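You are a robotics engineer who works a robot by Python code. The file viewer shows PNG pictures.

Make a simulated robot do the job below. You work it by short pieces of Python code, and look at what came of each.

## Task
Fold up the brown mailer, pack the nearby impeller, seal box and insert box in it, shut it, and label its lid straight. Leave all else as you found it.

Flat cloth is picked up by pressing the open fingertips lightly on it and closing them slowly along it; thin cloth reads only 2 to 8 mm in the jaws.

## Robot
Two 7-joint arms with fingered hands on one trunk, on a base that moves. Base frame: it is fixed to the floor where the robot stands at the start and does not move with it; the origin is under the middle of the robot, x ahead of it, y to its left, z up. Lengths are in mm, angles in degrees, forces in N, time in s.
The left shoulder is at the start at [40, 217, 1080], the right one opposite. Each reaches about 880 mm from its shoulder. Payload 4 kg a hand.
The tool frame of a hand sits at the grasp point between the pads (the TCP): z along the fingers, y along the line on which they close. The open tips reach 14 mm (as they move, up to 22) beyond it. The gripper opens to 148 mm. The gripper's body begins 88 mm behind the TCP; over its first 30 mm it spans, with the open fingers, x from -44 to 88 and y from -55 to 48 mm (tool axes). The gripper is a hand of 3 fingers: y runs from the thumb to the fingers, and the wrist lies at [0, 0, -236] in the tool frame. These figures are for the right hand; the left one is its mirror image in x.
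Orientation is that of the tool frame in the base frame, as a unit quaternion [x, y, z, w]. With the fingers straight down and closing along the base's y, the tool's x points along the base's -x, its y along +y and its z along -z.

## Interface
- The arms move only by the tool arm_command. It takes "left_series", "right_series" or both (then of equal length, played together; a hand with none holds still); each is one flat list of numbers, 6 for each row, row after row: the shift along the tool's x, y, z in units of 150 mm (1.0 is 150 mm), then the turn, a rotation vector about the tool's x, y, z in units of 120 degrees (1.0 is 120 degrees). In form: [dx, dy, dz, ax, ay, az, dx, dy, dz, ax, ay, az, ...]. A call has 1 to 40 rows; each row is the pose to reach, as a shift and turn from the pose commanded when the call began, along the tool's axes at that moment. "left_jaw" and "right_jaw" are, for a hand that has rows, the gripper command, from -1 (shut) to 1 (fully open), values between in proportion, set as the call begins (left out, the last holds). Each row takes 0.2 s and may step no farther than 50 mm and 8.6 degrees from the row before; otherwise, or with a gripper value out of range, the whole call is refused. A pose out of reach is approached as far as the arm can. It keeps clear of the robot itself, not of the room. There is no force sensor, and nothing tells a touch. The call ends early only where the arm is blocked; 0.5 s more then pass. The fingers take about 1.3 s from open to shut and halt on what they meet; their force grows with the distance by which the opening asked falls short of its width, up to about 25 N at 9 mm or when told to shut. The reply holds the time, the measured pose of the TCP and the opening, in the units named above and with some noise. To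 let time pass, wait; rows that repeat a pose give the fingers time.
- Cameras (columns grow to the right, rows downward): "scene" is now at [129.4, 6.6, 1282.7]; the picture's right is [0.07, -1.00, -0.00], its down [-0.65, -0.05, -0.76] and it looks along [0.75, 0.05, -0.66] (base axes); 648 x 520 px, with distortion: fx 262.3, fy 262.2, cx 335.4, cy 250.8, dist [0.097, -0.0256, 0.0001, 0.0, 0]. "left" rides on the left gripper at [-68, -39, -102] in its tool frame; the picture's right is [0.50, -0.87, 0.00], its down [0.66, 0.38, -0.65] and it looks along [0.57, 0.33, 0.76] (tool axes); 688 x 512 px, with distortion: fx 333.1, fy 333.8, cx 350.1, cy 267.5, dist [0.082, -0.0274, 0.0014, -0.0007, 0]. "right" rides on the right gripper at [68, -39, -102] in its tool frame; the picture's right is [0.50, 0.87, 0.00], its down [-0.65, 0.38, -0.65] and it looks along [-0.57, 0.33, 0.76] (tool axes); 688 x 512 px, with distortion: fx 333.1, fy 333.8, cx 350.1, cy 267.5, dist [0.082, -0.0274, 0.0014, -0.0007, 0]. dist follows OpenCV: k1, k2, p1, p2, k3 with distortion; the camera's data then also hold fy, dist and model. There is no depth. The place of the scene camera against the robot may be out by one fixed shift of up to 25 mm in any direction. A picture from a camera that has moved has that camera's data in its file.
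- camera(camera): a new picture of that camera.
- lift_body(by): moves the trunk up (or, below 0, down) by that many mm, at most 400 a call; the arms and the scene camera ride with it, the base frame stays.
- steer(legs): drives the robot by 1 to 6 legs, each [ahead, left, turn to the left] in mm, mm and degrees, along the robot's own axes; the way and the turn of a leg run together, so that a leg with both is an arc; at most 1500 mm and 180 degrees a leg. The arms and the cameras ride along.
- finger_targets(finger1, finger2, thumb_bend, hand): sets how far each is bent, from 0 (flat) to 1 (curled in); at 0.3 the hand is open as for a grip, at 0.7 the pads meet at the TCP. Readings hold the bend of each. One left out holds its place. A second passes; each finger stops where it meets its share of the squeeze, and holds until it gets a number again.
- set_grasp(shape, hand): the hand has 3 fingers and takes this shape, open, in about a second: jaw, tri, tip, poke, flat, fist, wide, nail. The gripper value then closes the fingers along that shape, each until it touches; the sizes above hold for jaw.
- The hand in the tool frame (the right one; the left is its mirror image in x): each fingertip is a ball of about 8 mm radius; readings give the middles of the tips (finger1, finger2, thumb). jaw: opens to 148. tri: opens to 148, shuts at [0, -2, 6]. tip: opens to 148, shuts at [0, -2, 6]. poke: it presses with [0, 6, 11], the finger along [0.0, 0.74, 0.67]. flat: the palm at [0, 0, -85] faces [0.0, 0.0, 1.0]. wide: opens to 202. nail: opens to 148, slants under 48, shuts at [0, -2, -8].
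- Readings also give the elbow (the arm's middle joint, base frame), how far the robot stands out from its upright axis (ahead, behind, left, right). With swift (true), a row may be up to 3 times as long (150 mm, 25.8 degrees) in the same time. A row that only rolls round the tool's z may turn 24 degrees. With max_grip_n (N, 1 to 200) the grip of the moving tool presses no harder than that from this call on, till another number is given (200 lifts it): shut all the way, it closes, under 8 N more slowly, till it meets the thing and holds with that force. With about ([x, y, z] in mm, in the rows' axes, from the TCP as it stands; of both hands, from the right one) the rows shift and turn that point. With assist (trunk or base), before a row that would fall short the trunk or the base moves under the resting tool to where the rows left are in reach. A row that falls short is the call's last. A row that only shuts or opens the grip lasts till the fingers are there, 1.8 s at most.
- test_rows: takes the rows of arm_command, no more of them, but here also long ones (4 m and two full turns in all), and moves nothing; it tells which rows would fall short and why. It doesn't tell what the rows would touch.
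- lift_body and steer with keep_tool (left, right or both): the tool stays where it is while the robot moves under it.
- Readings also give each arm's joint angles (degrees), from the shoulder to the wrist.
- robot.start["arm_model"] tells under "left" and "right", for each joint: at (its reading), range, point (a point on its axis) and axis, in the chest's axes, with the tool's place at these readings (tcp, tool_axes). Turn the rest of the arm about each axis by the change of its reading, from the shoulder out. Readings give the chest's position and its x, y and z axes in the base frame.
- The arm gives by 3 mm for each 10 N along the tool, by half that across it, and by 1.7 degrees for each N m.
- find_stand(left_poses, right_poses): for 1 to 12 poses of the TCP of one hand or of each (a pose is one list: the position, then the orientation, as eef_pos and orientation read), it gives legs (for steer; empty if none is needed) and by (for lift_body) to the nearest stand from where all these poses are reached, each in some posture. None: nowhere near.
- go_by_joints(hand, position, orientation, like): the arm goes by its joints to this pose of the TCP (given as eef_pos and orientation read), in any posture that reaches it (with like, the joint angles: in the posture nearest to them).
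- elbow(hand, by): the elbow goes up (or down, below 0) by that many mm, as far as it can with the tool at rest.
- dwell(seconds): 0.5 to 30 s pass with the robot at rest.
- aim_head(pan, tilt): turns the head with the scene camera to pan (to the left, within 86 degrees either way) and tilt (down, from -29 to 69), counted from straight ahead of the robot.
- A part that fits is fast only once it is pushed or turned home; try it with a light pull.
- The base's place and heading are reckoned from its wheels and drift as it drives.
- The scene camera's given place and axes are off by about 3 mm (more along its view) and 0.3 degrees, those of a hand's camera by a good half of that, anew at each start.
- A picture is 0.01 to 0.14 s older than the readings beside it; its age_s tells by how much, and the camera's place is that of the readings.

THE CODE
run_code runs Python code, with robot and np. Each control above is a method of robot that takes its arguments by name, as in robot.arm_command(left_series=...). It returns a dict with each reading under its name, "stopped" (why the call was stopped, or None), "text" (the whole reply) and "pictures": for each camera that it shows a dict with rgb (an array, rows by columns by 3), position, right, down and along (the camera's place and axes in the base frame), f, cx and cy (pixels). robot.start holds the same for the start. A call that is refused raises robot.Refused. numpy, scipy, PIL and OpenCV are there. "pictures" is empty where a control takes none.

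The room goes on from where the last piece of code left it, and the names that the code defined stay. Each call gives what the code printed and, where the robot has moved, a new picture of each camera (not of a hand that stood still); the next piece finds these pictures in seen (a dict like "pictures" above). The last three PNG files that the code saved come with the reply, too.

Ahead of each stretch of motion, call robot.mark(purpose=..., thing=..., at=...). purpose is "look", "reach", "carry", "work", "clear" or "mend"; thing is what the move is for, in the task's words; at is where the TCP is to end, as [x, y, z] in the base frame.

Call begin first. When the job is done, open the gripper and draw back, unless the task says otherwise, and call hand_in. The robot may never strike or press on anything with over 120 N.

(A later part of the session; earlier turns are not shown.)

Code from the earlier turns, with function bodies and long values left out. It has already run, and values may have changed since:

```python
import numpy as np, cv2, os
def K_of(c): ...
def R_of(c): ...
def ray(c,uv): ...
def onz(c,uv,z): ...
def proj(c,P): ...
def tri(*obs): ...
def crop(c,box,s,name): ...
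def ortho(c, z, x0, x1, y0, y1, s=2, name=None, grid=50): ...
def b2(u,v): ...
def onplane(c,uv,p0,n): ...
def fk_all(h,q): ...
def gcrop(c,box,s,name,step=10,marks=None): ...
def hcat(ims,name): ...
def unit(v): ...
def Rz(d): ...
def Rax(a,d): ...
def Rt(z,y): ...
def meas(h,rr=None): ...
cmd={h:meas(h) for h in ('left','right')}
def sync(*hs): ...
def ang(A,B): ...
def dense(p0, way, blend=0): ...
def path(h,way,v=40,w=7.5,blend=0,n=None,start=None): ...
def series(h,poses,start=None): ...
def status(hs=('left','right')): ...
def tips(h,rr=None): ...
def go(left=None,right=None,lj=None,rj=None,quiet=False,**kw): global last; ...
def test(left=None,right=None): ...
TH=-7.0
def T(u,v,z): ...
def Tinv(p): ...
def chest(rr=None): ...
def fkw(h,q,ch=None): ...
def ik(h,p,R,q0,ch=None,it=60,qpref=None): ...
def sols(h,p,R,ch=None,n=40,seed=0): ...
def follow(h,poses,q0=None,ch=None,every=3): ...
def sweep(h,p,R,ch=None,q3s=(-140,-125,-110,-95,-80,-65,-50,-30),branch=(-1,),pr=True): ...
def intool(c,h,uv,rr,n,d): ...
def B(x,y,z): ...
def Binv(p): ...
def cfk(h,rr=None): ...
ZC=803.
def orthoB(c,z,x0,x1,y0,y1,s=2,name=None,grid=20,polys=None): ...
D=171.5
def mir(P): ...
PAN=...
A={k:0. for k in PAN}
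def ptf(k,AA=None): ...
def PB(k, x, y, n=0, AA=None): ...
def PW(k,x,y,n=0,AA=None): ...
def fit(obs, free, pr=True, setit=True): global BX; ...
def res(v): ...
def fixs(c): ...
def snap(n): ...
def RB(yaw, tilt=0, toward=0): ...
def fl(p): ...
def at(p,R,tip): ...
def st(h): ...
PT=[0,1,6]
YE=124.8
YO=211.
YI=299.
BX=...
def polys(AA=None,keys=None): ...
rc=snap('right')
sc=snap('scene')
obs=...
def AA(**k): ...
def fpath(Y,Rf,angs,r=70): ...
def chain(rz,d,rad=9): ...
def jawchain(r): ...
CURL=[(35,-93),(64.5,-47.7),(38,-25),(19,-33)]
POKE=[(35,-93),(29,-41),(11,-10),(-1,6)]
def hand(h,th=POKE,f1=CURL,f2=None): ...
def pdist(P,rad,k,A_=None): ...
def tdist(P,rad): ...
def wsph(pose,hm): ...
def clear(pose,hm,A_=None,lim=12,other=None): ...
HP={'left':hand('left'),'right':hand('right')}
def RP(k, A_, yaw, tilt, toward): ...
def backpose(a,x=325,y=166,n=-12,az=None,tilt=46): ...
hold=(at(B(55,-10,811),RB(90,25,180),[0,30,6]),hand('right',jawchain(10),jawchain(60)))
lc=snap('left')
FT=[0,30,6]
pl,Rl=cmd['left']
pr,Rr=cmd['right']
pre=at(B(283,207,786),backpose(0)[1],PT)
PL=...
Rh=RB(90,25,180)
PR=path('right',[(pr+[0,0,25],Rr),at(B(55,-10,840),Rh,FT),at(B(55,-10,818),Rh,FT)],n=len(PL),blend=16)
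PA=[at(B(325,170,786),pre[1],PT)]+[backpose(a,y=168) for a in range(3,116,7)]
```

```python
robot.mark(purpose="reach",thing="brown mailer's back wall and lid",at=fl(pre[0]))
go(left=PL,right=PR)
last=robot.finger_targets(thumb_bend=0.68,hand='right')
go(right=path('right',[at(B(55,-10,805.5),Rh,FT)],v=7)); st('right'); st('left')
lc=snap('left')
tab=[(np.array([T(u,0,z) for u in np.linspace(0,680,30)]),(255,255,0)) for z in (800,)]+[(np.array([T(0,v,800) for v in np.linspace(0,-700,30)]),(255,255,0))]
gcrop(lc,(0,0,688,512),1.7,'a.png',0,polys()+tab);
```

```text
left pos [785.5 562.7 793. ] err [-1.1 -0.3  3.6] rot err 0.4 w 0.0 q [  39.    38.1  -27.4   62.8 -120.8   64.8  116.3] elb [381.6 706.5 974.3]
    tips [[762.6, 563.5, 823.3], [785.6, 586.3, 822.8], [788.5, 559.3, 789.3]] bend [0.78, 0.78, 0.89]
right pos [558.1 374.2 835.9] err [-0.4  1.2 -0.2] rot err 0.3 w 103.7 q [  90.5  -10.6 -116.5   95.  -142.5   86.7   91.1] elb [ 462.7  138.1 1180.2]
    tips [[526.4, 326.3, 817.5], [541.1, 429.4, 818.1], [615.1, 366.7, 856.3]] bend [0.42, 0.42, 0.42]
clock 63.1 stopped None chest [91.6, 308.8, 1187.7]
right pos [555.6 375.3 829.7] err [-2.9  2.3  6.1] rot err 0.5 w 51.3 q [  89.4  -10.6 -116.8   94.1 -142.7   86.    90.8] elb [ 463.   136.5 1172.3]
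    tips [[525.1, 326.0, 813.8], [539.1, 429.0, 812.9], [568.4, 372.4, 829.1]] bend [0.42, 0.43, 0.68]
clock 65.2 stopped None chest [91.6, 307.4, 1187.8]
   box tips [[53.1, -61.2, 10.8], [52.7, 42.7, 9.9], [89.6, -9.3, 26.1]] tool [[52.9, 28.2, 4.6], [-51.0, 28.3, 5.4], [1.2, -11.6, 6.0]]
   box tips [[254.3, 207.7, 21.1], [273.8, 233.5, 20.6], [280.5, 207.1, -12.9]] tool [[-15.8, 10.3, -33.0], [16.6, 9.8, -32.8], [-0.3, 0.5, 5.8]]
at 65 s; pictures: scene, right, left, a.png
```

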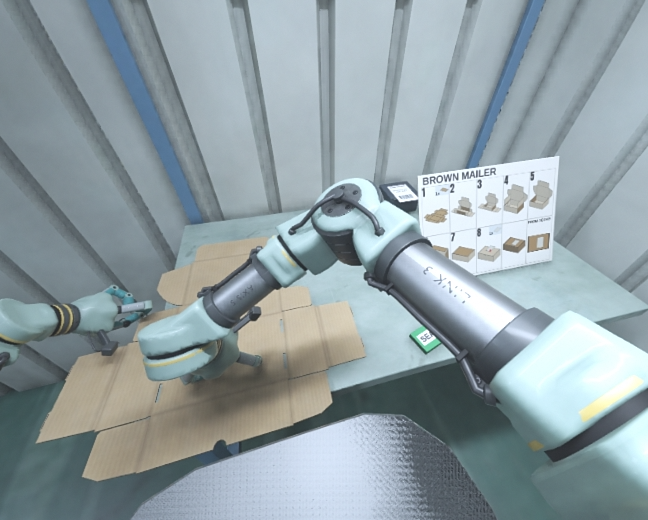

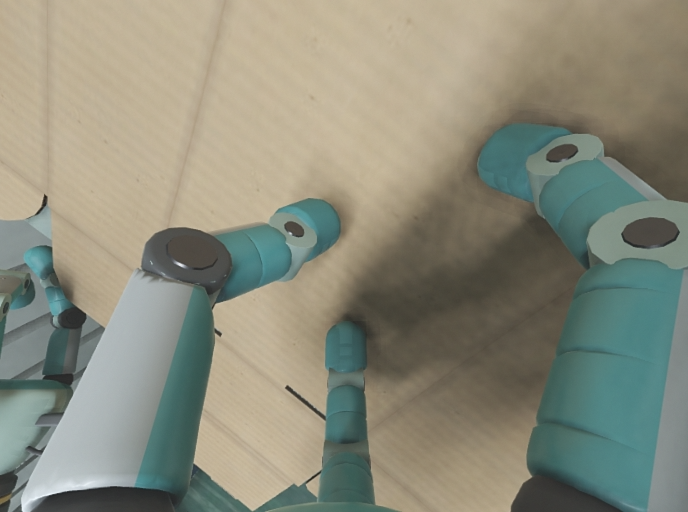

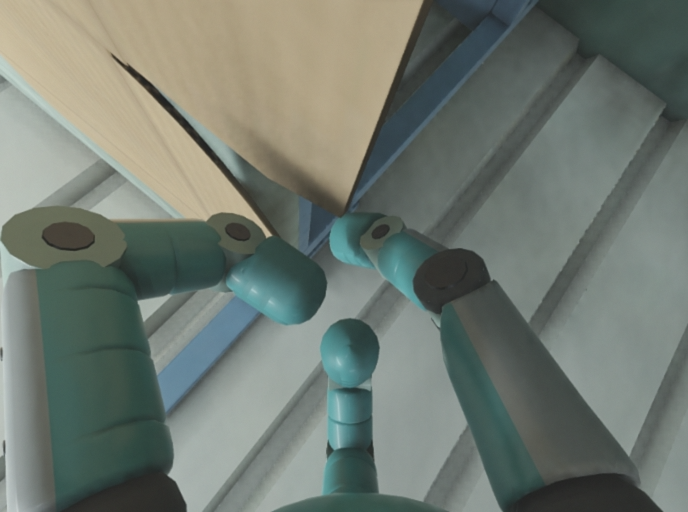

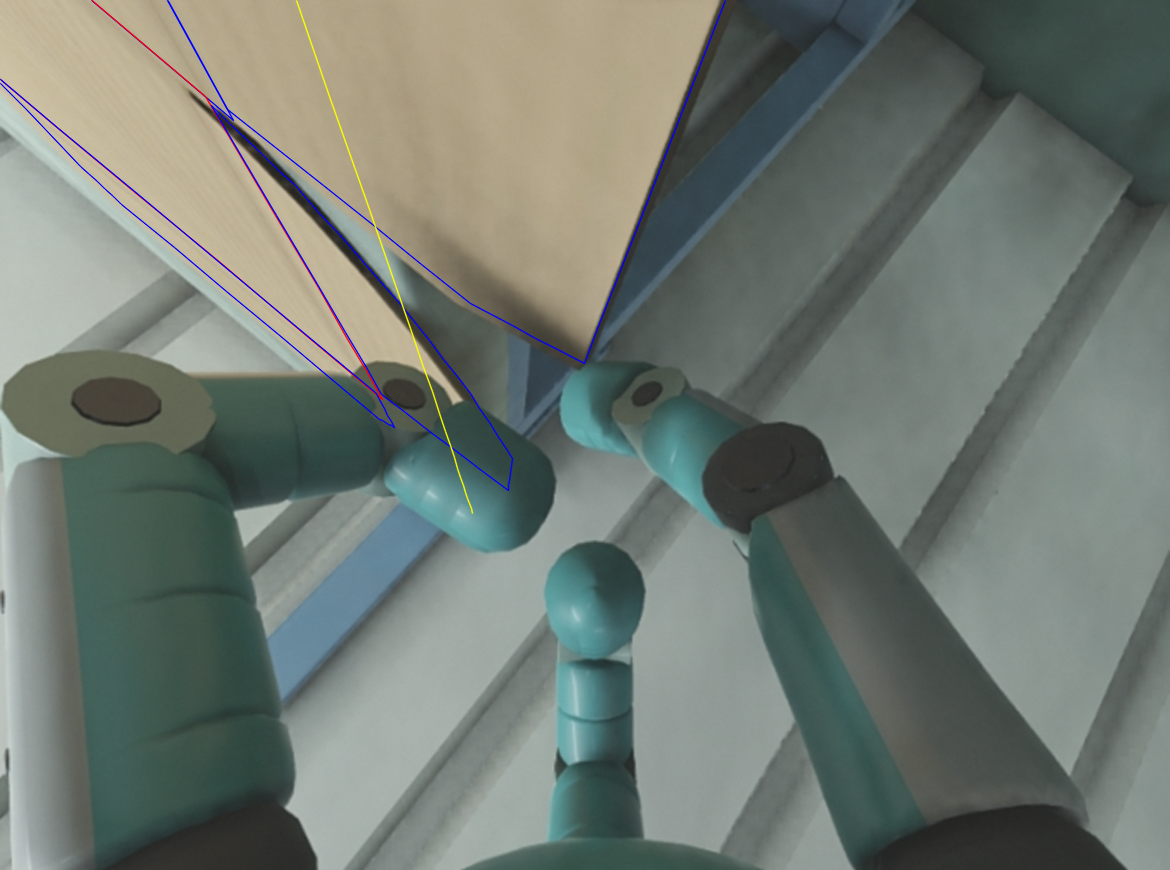

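```python
robot.mark(purpose="work",thing="brown mailer's back wall and lid",at=fl(backpose(110)[0]))
PL=path('left',[at(B(290,200,784),pre[1],PT),at(B(325,168,784),pre[1],PT)],v=25)
PL+=path('left',[backpose(a,y=np.interp(a,[0,25],[167,160]),n=-14) for a in range(2,37,2)],v=18,w=6,start=PL[-1])
go(left=PL); st('left')
A['K']=35
gcrop(snap('scene'),(0,150,400,500),3,'a.png',0,polys()); gcrop(snap('right'),(0,0,688,512),1.4,'b.png',0,polys());
```

```text
left pos [798.8 513.4 886.6] err [-2.  -1.4  3.4] rot err 0.4 w 0.0 q [ 35.   36.2 -18.3  68.5 -99.5  56.6  71.7] elb [368.1 701.  959.2]
    tips [[764.3, 524.4, 898.1], [789.1, 538.0, 914.0], [802.0, 508.9, 884.9]] bend [0.78, 0.78, 0.9]
clock 67.9 stopped None chest [89.9, 307.6, 1188.1]
   box tips [[262.3, 168.7, 95.1], [284.9, 185.5, 111.0], [301.9, 158.5, 81.9]] tool [[-15.8, 10.3, -33.0], [16.6, 9.8, -32.8], [-0.3, 0.5, 5.8]]
at 68 s; pictures: scene, left, a.png, b.png
```

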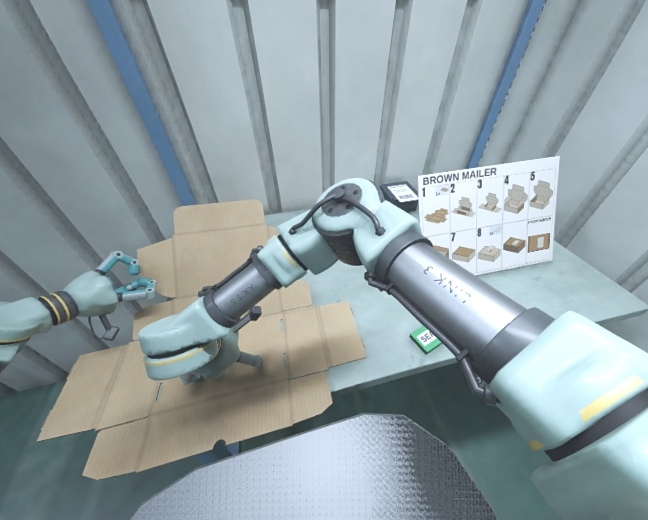

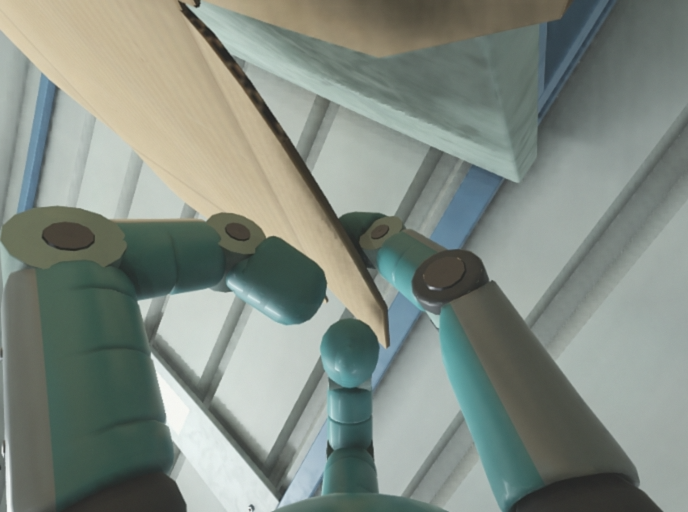

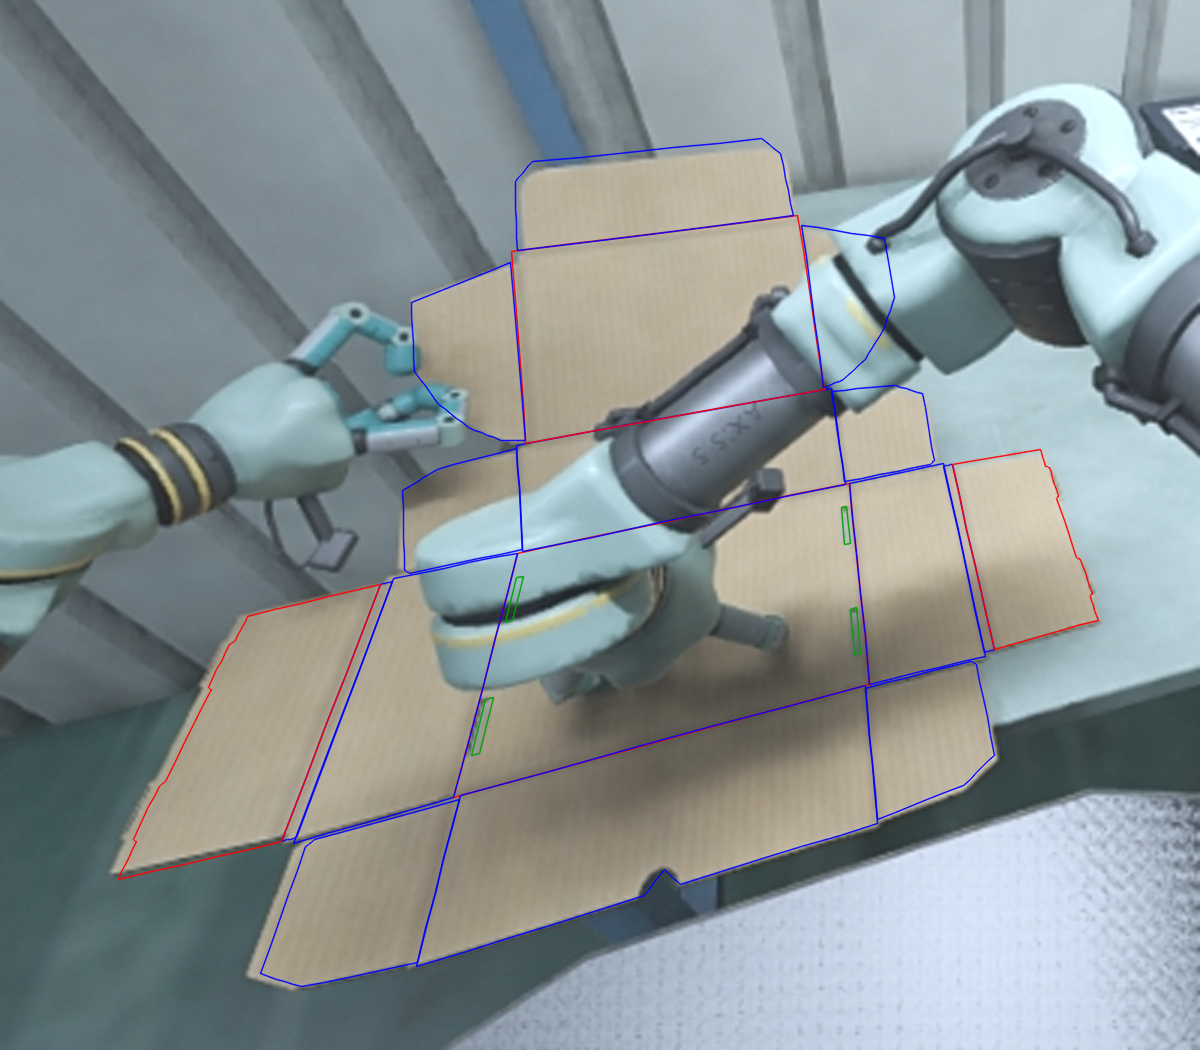

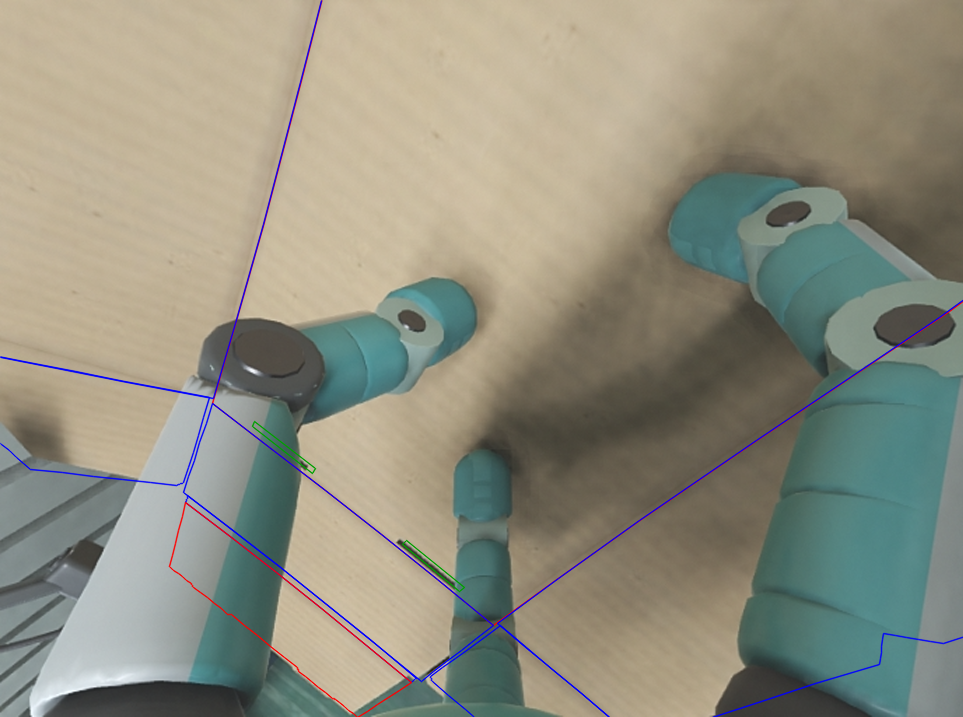

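```python
PL=path('left',[backpose(a,y=160,n=-14) for a in range(38,103,2)],v=22,w=7.5)
PL+=[PL[-1]]
PL+=path('left',[backpose(a,y=160,n=-14,az=79) for a in range(100,79,-2)],v=20,w=7.5,start=PL[-1])
t=test(left=PL)
if 'every row' in t['text']:
    go(left=PL); st('left')
    A['K']=88
    gcrop(snap('scene'),(0,100,400,500),2.6,'a.png',0,polys()); gcrop(snap('right'),(0,0,688,512),1.4,'b.png',0,polys()); gcrop(snap('left'),(0,0,688,512),1.4,'c.png',0,polys());
```

```text
every row is in reach
left fingertips at the last pose, as now bent (base frame): [[681.0, 552.0, 947.0], [685.0, 545.0, 978.0], [713.0, 523.0, 953.0]]
left pos [710.2 528.5 954.7] err [-0.5  0.3  1.4] rot err 0.2 w 0.0 q [ 22.2  46.2 -10.   90.6 -91.7  58.4  18.8] elb [307.5 761.9 963.2]
    tips [[681.2, 552.1, 947.7], [686.3, 545.4, 979.0], [713.0, 523.7, 952.9]] bend [0.78, 0.78, 0.9]
clock 71.6 stopped None chest [89.9, 308.0, 1187.4]
   box tips [[176.2, 184.5, 144.7], [182.1, 178.5, 176.0], [211.6, 160.8, 149.9]] tool [[-15.8, 10.3, -33.0], [16.6, 9.8, -32.8], [-0.3, 0.5, 5.8]]
at 72 s; pictures: scene, left, a.png, b.png, c.png
```

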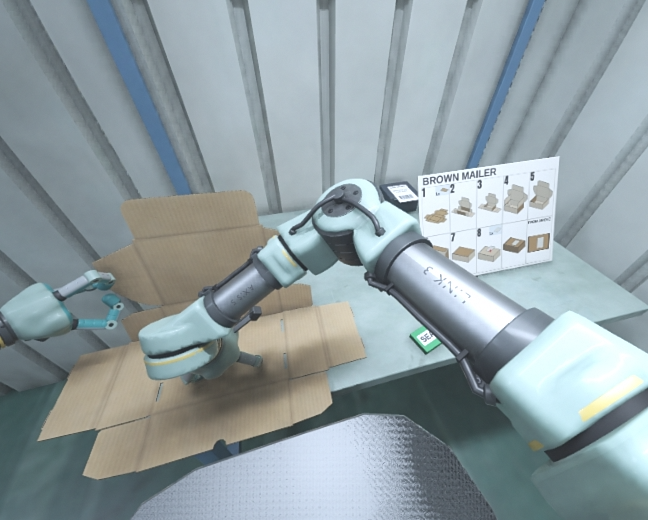

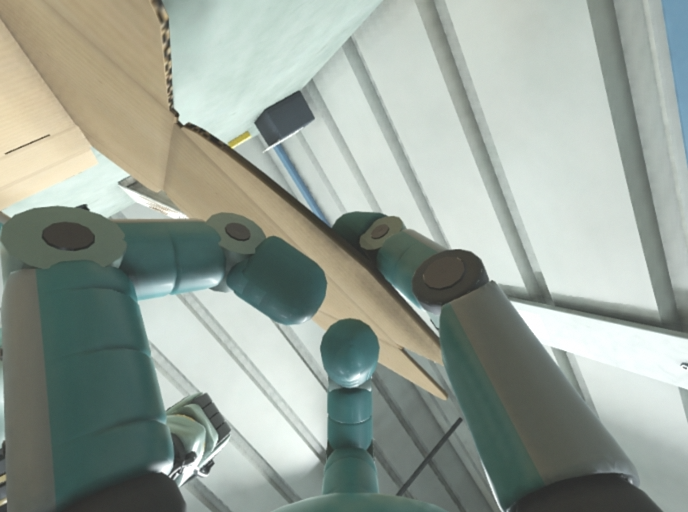

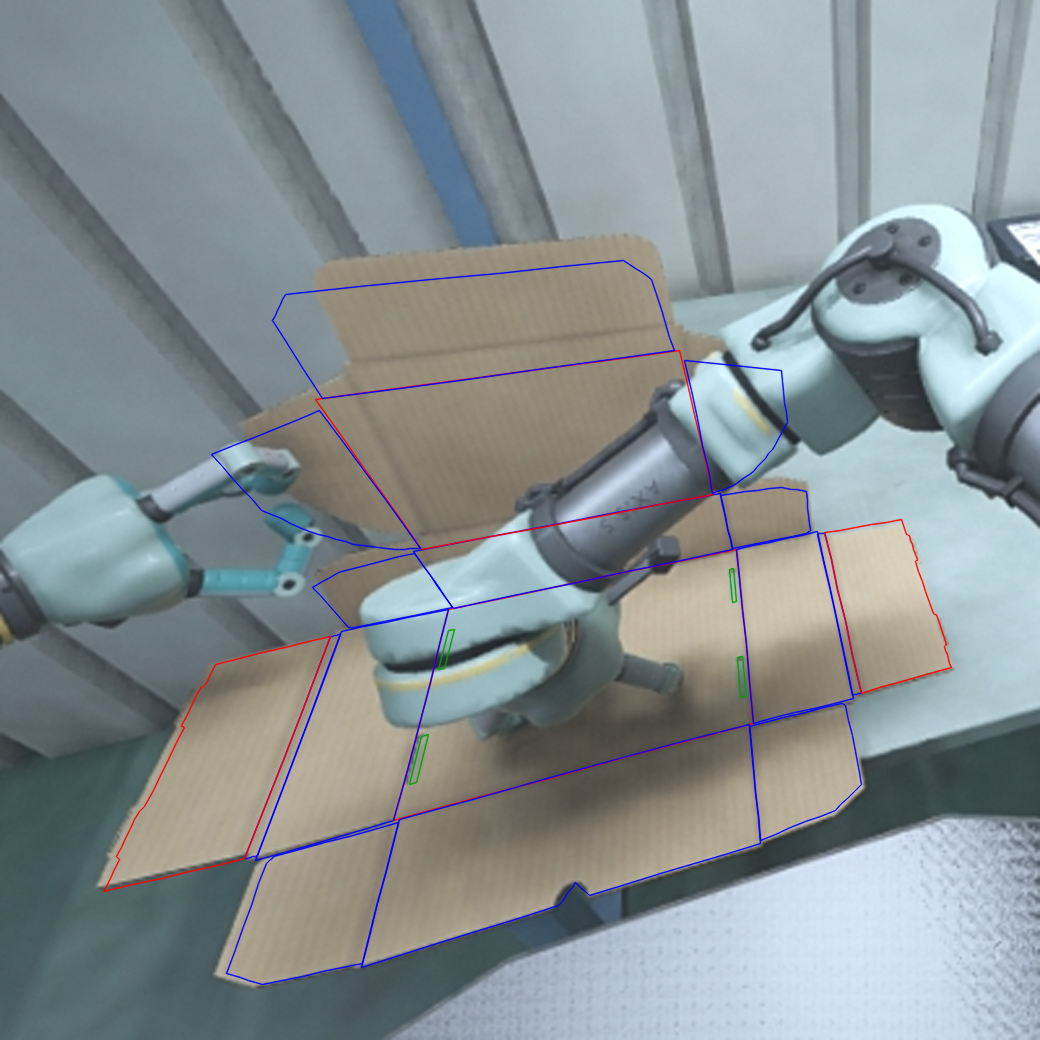

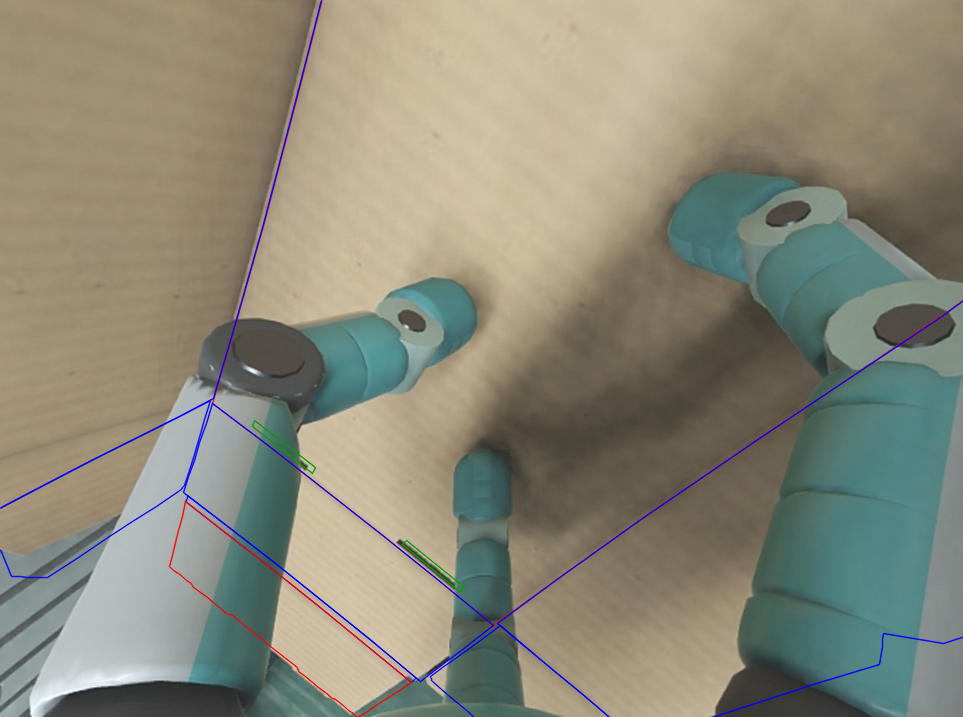

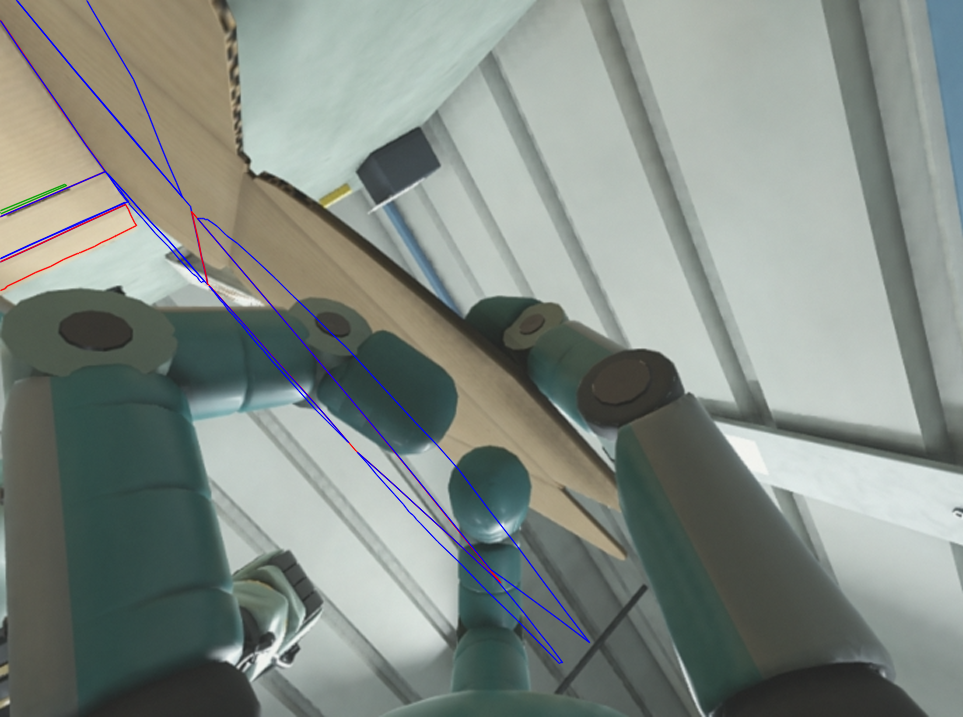

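```python
lc=snap('left'); sc=snap('scene'); lc_y=lc
fit([(lc,(181,124),'lid',257,118.3),(lc,(446,398),'tuck',495,105),(lc,(403,350),'lid',421,116),(sc,(134,239),'lid',422,116),(sc,(258.5,224),'lid',422,-116),(sc,(92,264),'DL',388,193),(sc,(159,303),'lid',257,118.3)],['K','lid','tuck','DL'])
gcrop(lc,(200,80,340,180),8,'a.png',10); print(onz(lc,(250,131),800),onz(lc,(228,142),800),Tinv(onz(lc,(250,131),800)))
hold=(meas('right'),hand('right',jawchain(10),jawchain(60)))
for a in (110,115,120): print(a,clear(*hold,AA(K=a,lid=0),lim=25),'|',clear(backpose(a,y=160,n=-14),HP['left'],AA(K=a,lid=0,DL=0),other=hold))
q=last['right_joint angles']; print([Binv(p)-[0,0,ZC] for p in fkw('right',q)[2][3:]])
```

```text
o [481.  394.1   0. ] T [  48.5 -149.1] a -8.0 {'K': 75, 'lid': 4, 'tuck': -1, 'DL': 7} res [ 0.5  3.6  0.7  2.2  2.3  2.2 10.4]
[ 928.8 -527.8  800. ] [ 845.6 -491.7  800. ] [  605.4 -1009.6   800. ]
110 thumb-base 18, thumb-table 21, f1-base 1, f1-table 4, f2-base 1, f2-table 4 | thumb-DL -8
115 thumb-base 18, thumb-table 21, f1-base 1, f1-table 4, f2-base 1, f2-table 4, palm-tuck 18, cam-lid 13 | thumb-DL -8
120 thumb-base 18, thumb-lid 16, thumb-table 21, f1-base 1, f1-table 4, f2-base 1, f2-table 4, palm-lid 10, palm-tuck -10, cam-lid -3, cam-DR 20 | thumb-DL -8
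[array([  16. , -254.9,  368.3]), array([  22.7, -170.8,  327.2]), array([-24.7,  -8.9, 242.3]), array([ -1.6,  -8.9, 192.3])]
at 72 s; pictures: a.png
```

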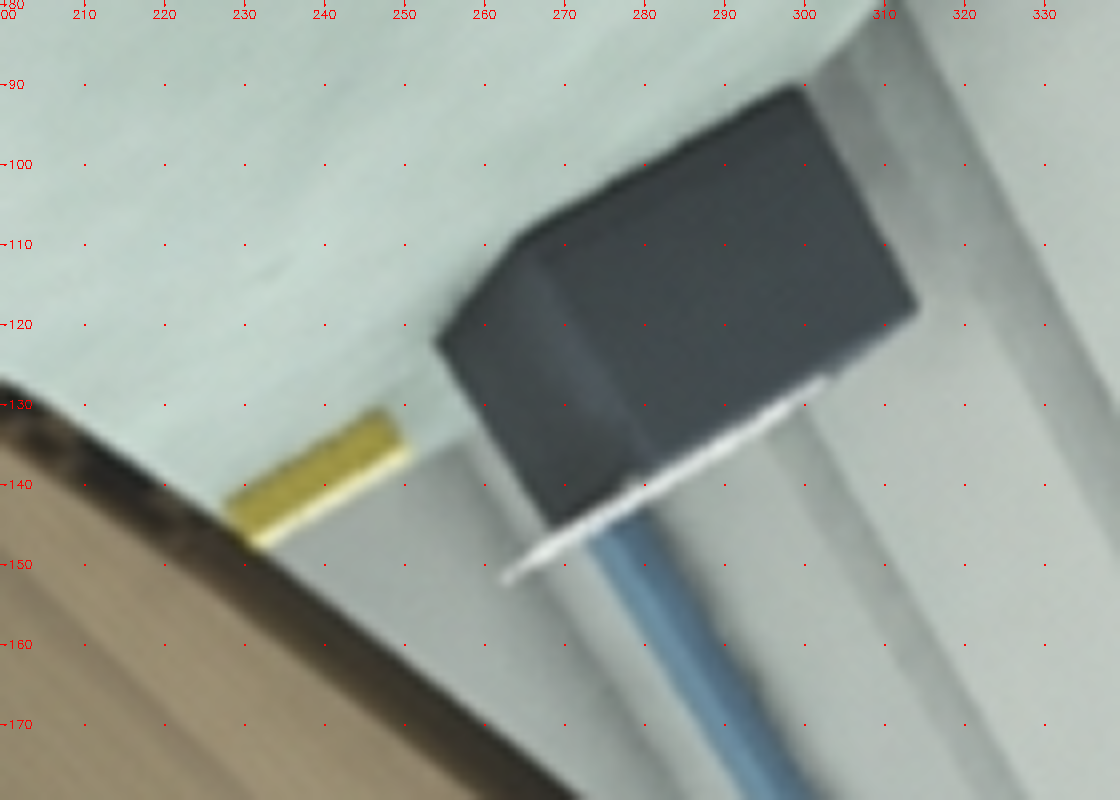

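```python
A.update(K=0,lid=0,tuck=0,DL=0)
PL=path('left',[backpose(a,y=160,n=-14,az=np.interp(a,[80,122],[79,70])) for a in range(82,123,2)],v=22,w=7.5)
PL+=[PL[-1]]*2
PL+=path('left',[backpose(a,y=np.interp(a,[74,110],[166,160]),n=-14,az=np.interp(a,[80,122],[79,70])) for a in range(120,73,-2)],v=22,w=7.5,start=PL[-1])
t=test(left=PL)
if 'every row' in t['text']:
    go(left=PL); st('left')
    A['K']=88
    gcrop(snap('scene'),(0,100,400,500),2.6,'a.png',0,polys()); gcrop(snap('right'),(0,0,688,512),1.4,'b.png',0,polys()); gcrop(snap('left'),(0,0,688,512),1.4,'c.png',0,polys());
```

```text
every row is in reach
left fingertips at the last pose, as now bent (base frame): [[696.0, 556.0, 946.0], [704.0, 549.0, 976.0], [729.0, 527.0, 948.0]]
left pos [725.3 531.7 950.1] err [-1.6 -0.3  1.5] rot err 0.4 w 0.0 q [ 28.2  47.4 -15.3  85.7 -92.8  61.6  22.4] elb [329.  758.8 983.5]
    tips [[695.8, 555.4, 946.3], [704.0, 548.3, 976.9], [727.9, 526.9, 948.0]] bend [0.78, 0.78, 0.89]
clock 75.2 stopped None chest [89.8, 308.0, 1187.3]
   box tips [[190.2, 189.8, 143.3], [199.3, 183.9, 173.9], [225.9, 166.0, 145.0]] tool [[-15.8, 10.3, -33.0], [16.6, 9.8, -32.8], [-0.3, 0.5, 5.8]]
at 75 s; pictures: scene, left, a.png, b.png, c.png
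```

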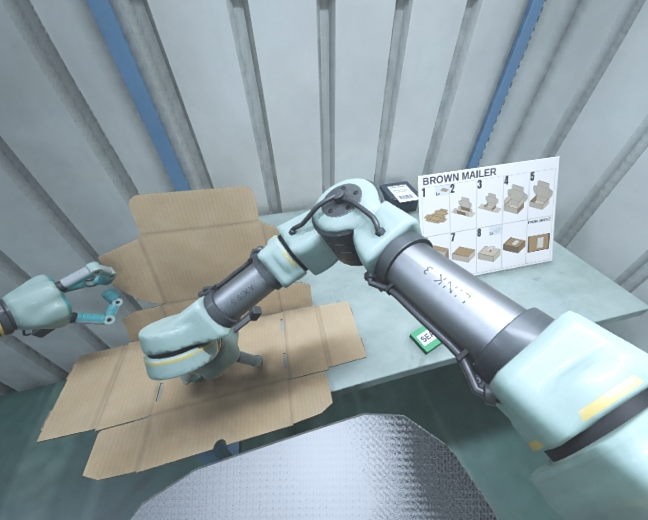

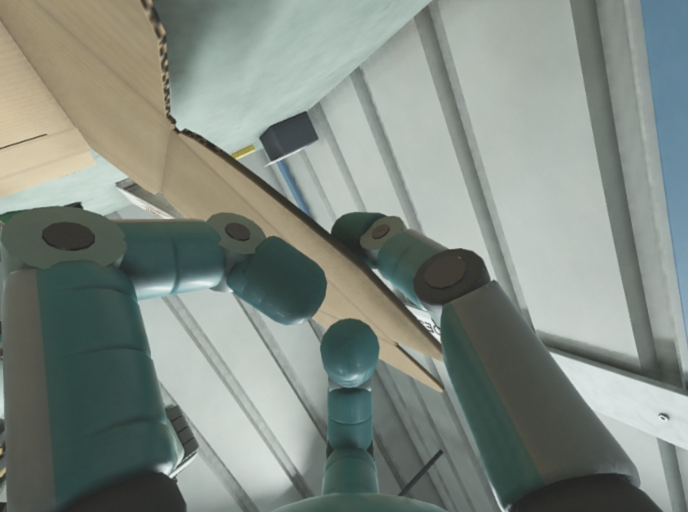

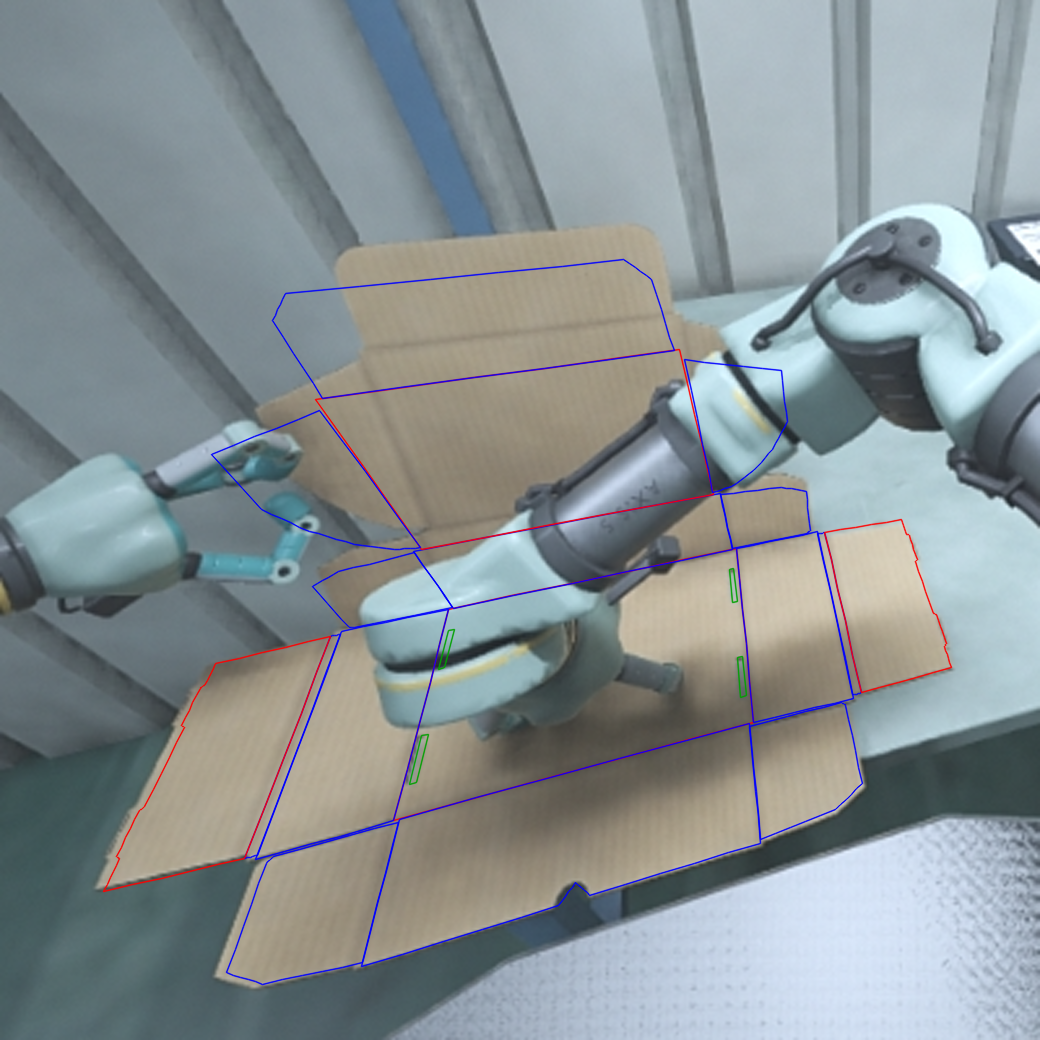

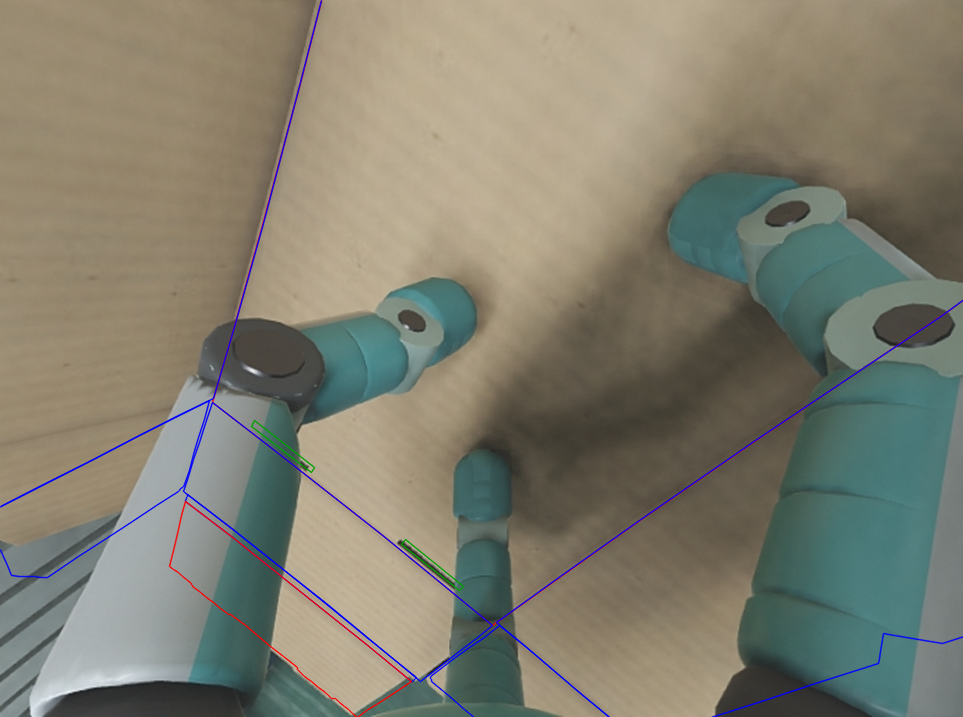

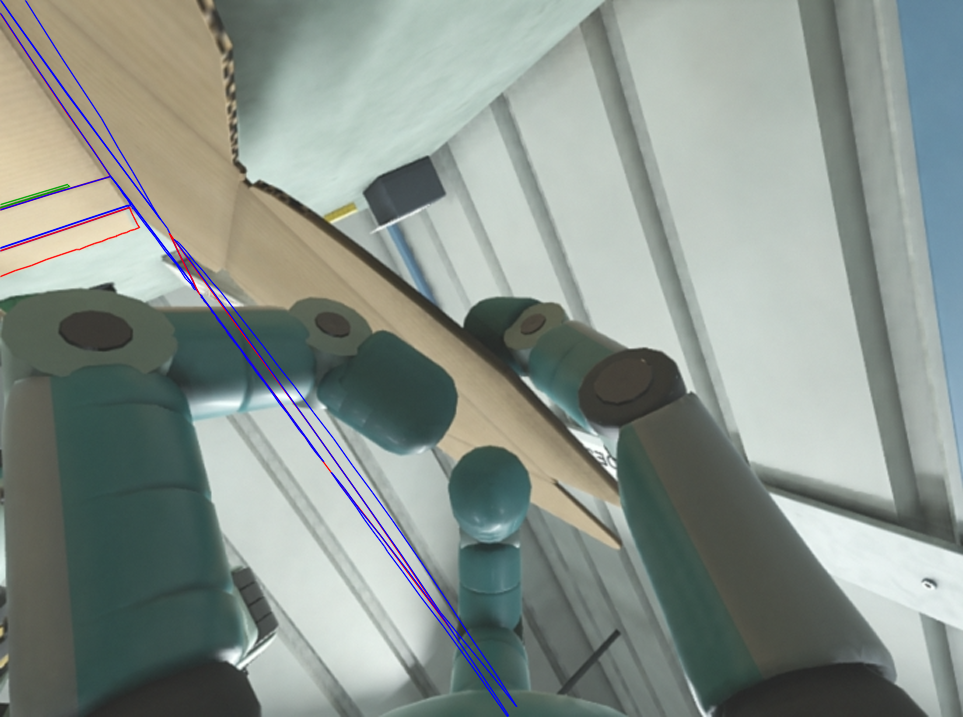

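```python
lc=snap('left'); sc=snap('scene'); lc_y2=lc
hcat([gcrop(sc,(85,180,290,320),4,None),gcrop(lc,(150,100,470,410),2,None,20)],'a.png')
fit([(lc,(178,129),'lid',257,118.3),(lc,(443,391),'tuck',495,105),(lc,(396,343),'lid',421,116),(sc,(139,233),'lid',422,116),(sc,(258.5,220.5),'lid',422,-116),(sc,(98.5,258),'DL',388,193),(sc,(162,301.5),'lid',257,118.3)],['K','lid','tuck','DL'])
print(np.round(clear(meas('left'),HP['left'],A,lim=30),1) if False else clear(meas('left'),HP['left'],A,lim=30))
```

```text
o [481.  394.1   0. ] T [  48.5 -149.1] a -8.0 {'K': 70, 'lid': 2, 'tuck': -1, 'DL': 7} res [1.3 4.6 3.  2.1 3.8 2.3 6.9]
thumb-DL -5, f1-DL 14, f2-DL 15
at 75 s; pictures: a.png
```

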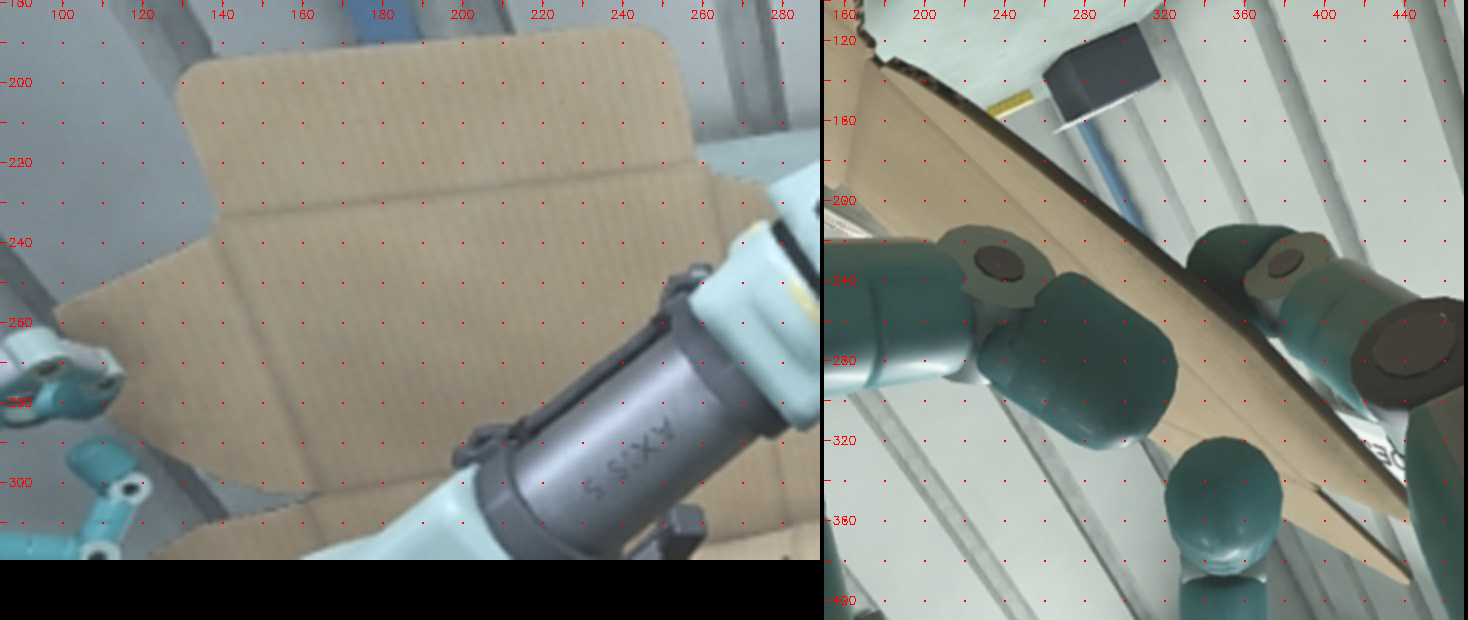

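```python
A.update(K=0,lid=0,tuck=0,DL=0)
PL=path('left',[backpose(a,x=np.interp(a,[64,74],[335,325]),y=np.interp(a,[64,74],[180,166]),n=-14,az=np.interp(a,[45,74],[90,79])) for a in range(72,45,-2)],v=16,w=7.5)
go(left=PL); st('left')
A['K']=55
gcrop(snap('scene'),(0,100,400,500),2.6,'a.png',20,polys()); gcrop(snap('left'),(0,0,688,512),1.4,'c.png',20,polys());
```

```text
left pos [795.9 534.8 915.5] err [-0.8 -1.6  2.2] rot err 0.7 w 0.0 q [ 52.3  40.  -31.9  51.7 -97.4  79.9  30.2] elb [ 418.9  708.6 1034. ]
    tips [[766.0, 556.3, 925.0], [788.5, 552.9, 948.1], [797.6, 530.0, 912.7]] bend [0.78, 0.78, 0.88]
clock 77.6 stopped None chest [90.4, 307.9, 1187.3]
   box tips [[259.6, 200.4, 122.0], [282.3, 200.3, 145.1], [294.5, 178.8, 109.7]] tool [[-15.8, 10.3, -33.0], [16.6, 9.8, -32.8], [-0.3, 0.5, 5.8]]
at 78 s; pictures: scene, left, a.png, c.png
```

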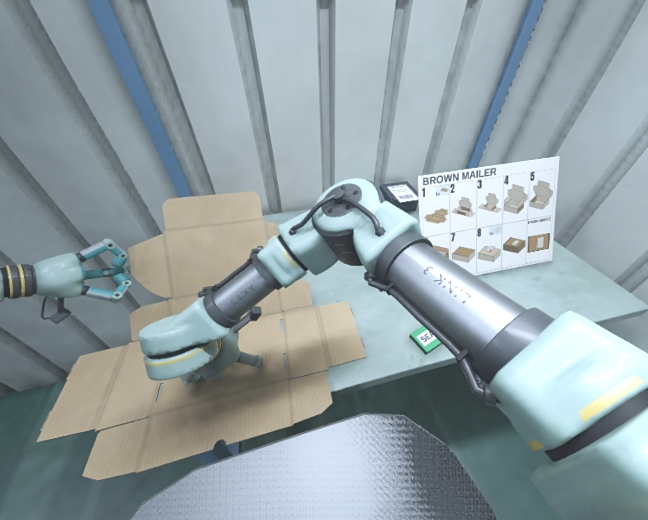

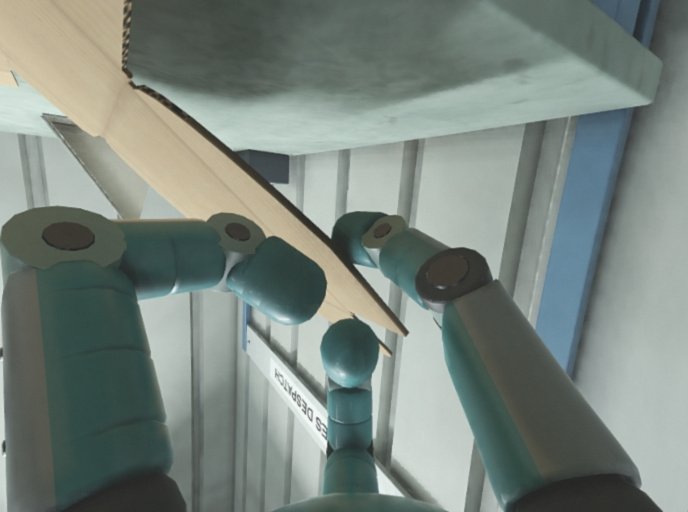

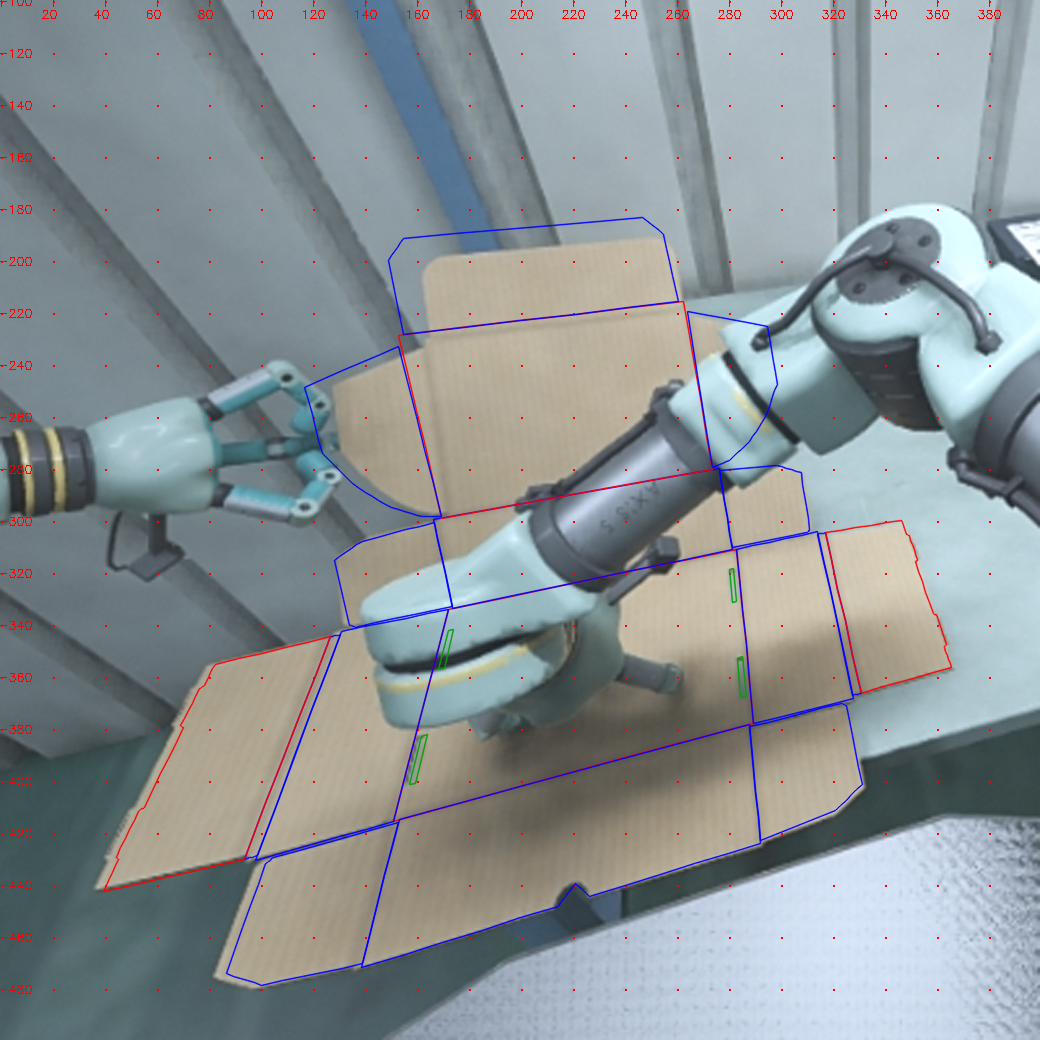

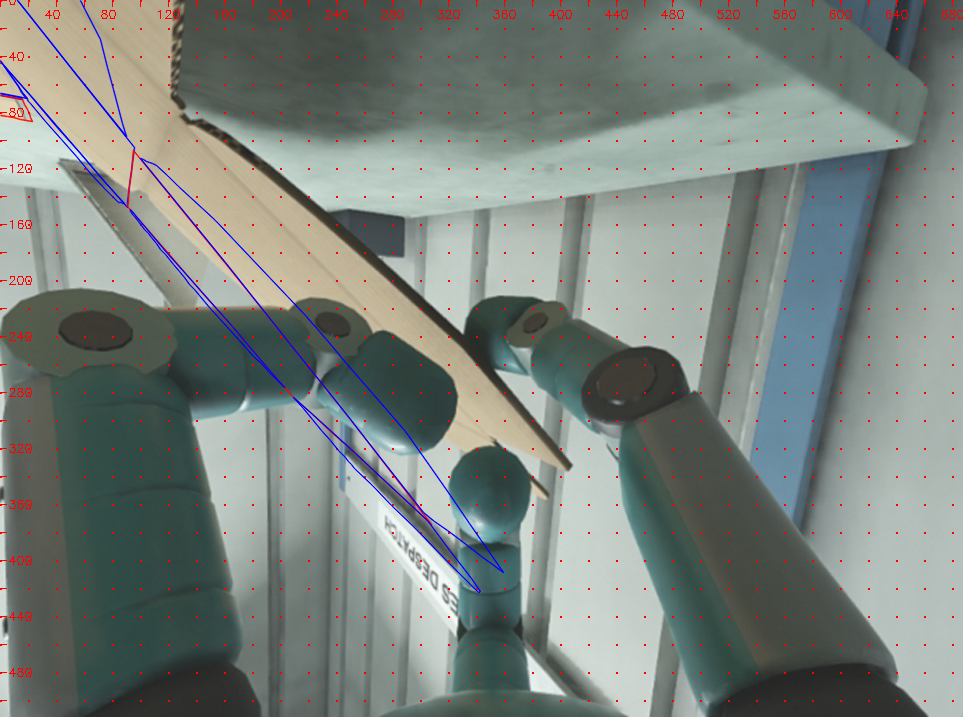

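```python
lc=snap('left'); sc=snap('scene')
fit([(lc,(136,85),'lid',257,118.3),(lc,(389,354),'tuck',495,105),(lc,(407,335),'DL',388,193),(sc,(163,228),'lid',422,116),(sc,(261,220),'lid',422,-116),(sc,(128,248),'DL',388,193)],['K','lid','tuck','DL'])
A.update(K=0,lid=0,tuck=0,DL=0)
PL=path('left',[backpose(a,x=335,y=182,n=-14,az=np.interp(a,[5,45],[135,90])) for a in range(44,7,-2)],v=18,w=7.5)
t=test(left=PL)
if 'every row' in t['text']:
    go(left=PL); st('left')
    A['K']=20
    gcrop(snap('scene'),(0,100,400,500),2.6,'a.png',20,polys()); gcrop(snap('left'),(0,0,688,512),1.4,'c.png',20,polys());
```

```text
o [481.  394.1   0. ] T [  48.5 -149.1] a -8.0 {'K': 43, 'lid': 3, 'tuck': -8, 'DL': 0} res [0.7 5.2 3.3 3.4 8.5 1.5]
every row is in reach
left fingertips at the last pose, as now bent (base frame): [[808.0, 537.0, 843.0], [834.0, 554.0, 846.0], [837.0, 527.0, 813.0]]
left pos [833.9 530.  817.4] err [-1.4 -1.7  2.6] rot err 0.6 w 0.0 q [  52.7   31.4  -34.4   39.  -104.8   65.7   86. ] elb [ 442.1  657.9 1017.8]
    tips [[806.8, 535.2, 843.2], [834.4, 553.9, 847.0], [836.6, 526.0, 814.2]] bend [0.78, 0.78, 0.88]
clock 80.4 stopped None chest [89.9, 307.5, 1188.9]
   box tips [[302.9, 185.3, 40.2], [327.6, 207.7, 44.0], [333.7, 180.3, 11.2]] tool [[-17.0, 9.8, -32.3], [16.6, 9.8, -32.8], [-0.3, 0.5, 5.8]]
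at 80 s; pictures: scene, left, a.png, c.png
```

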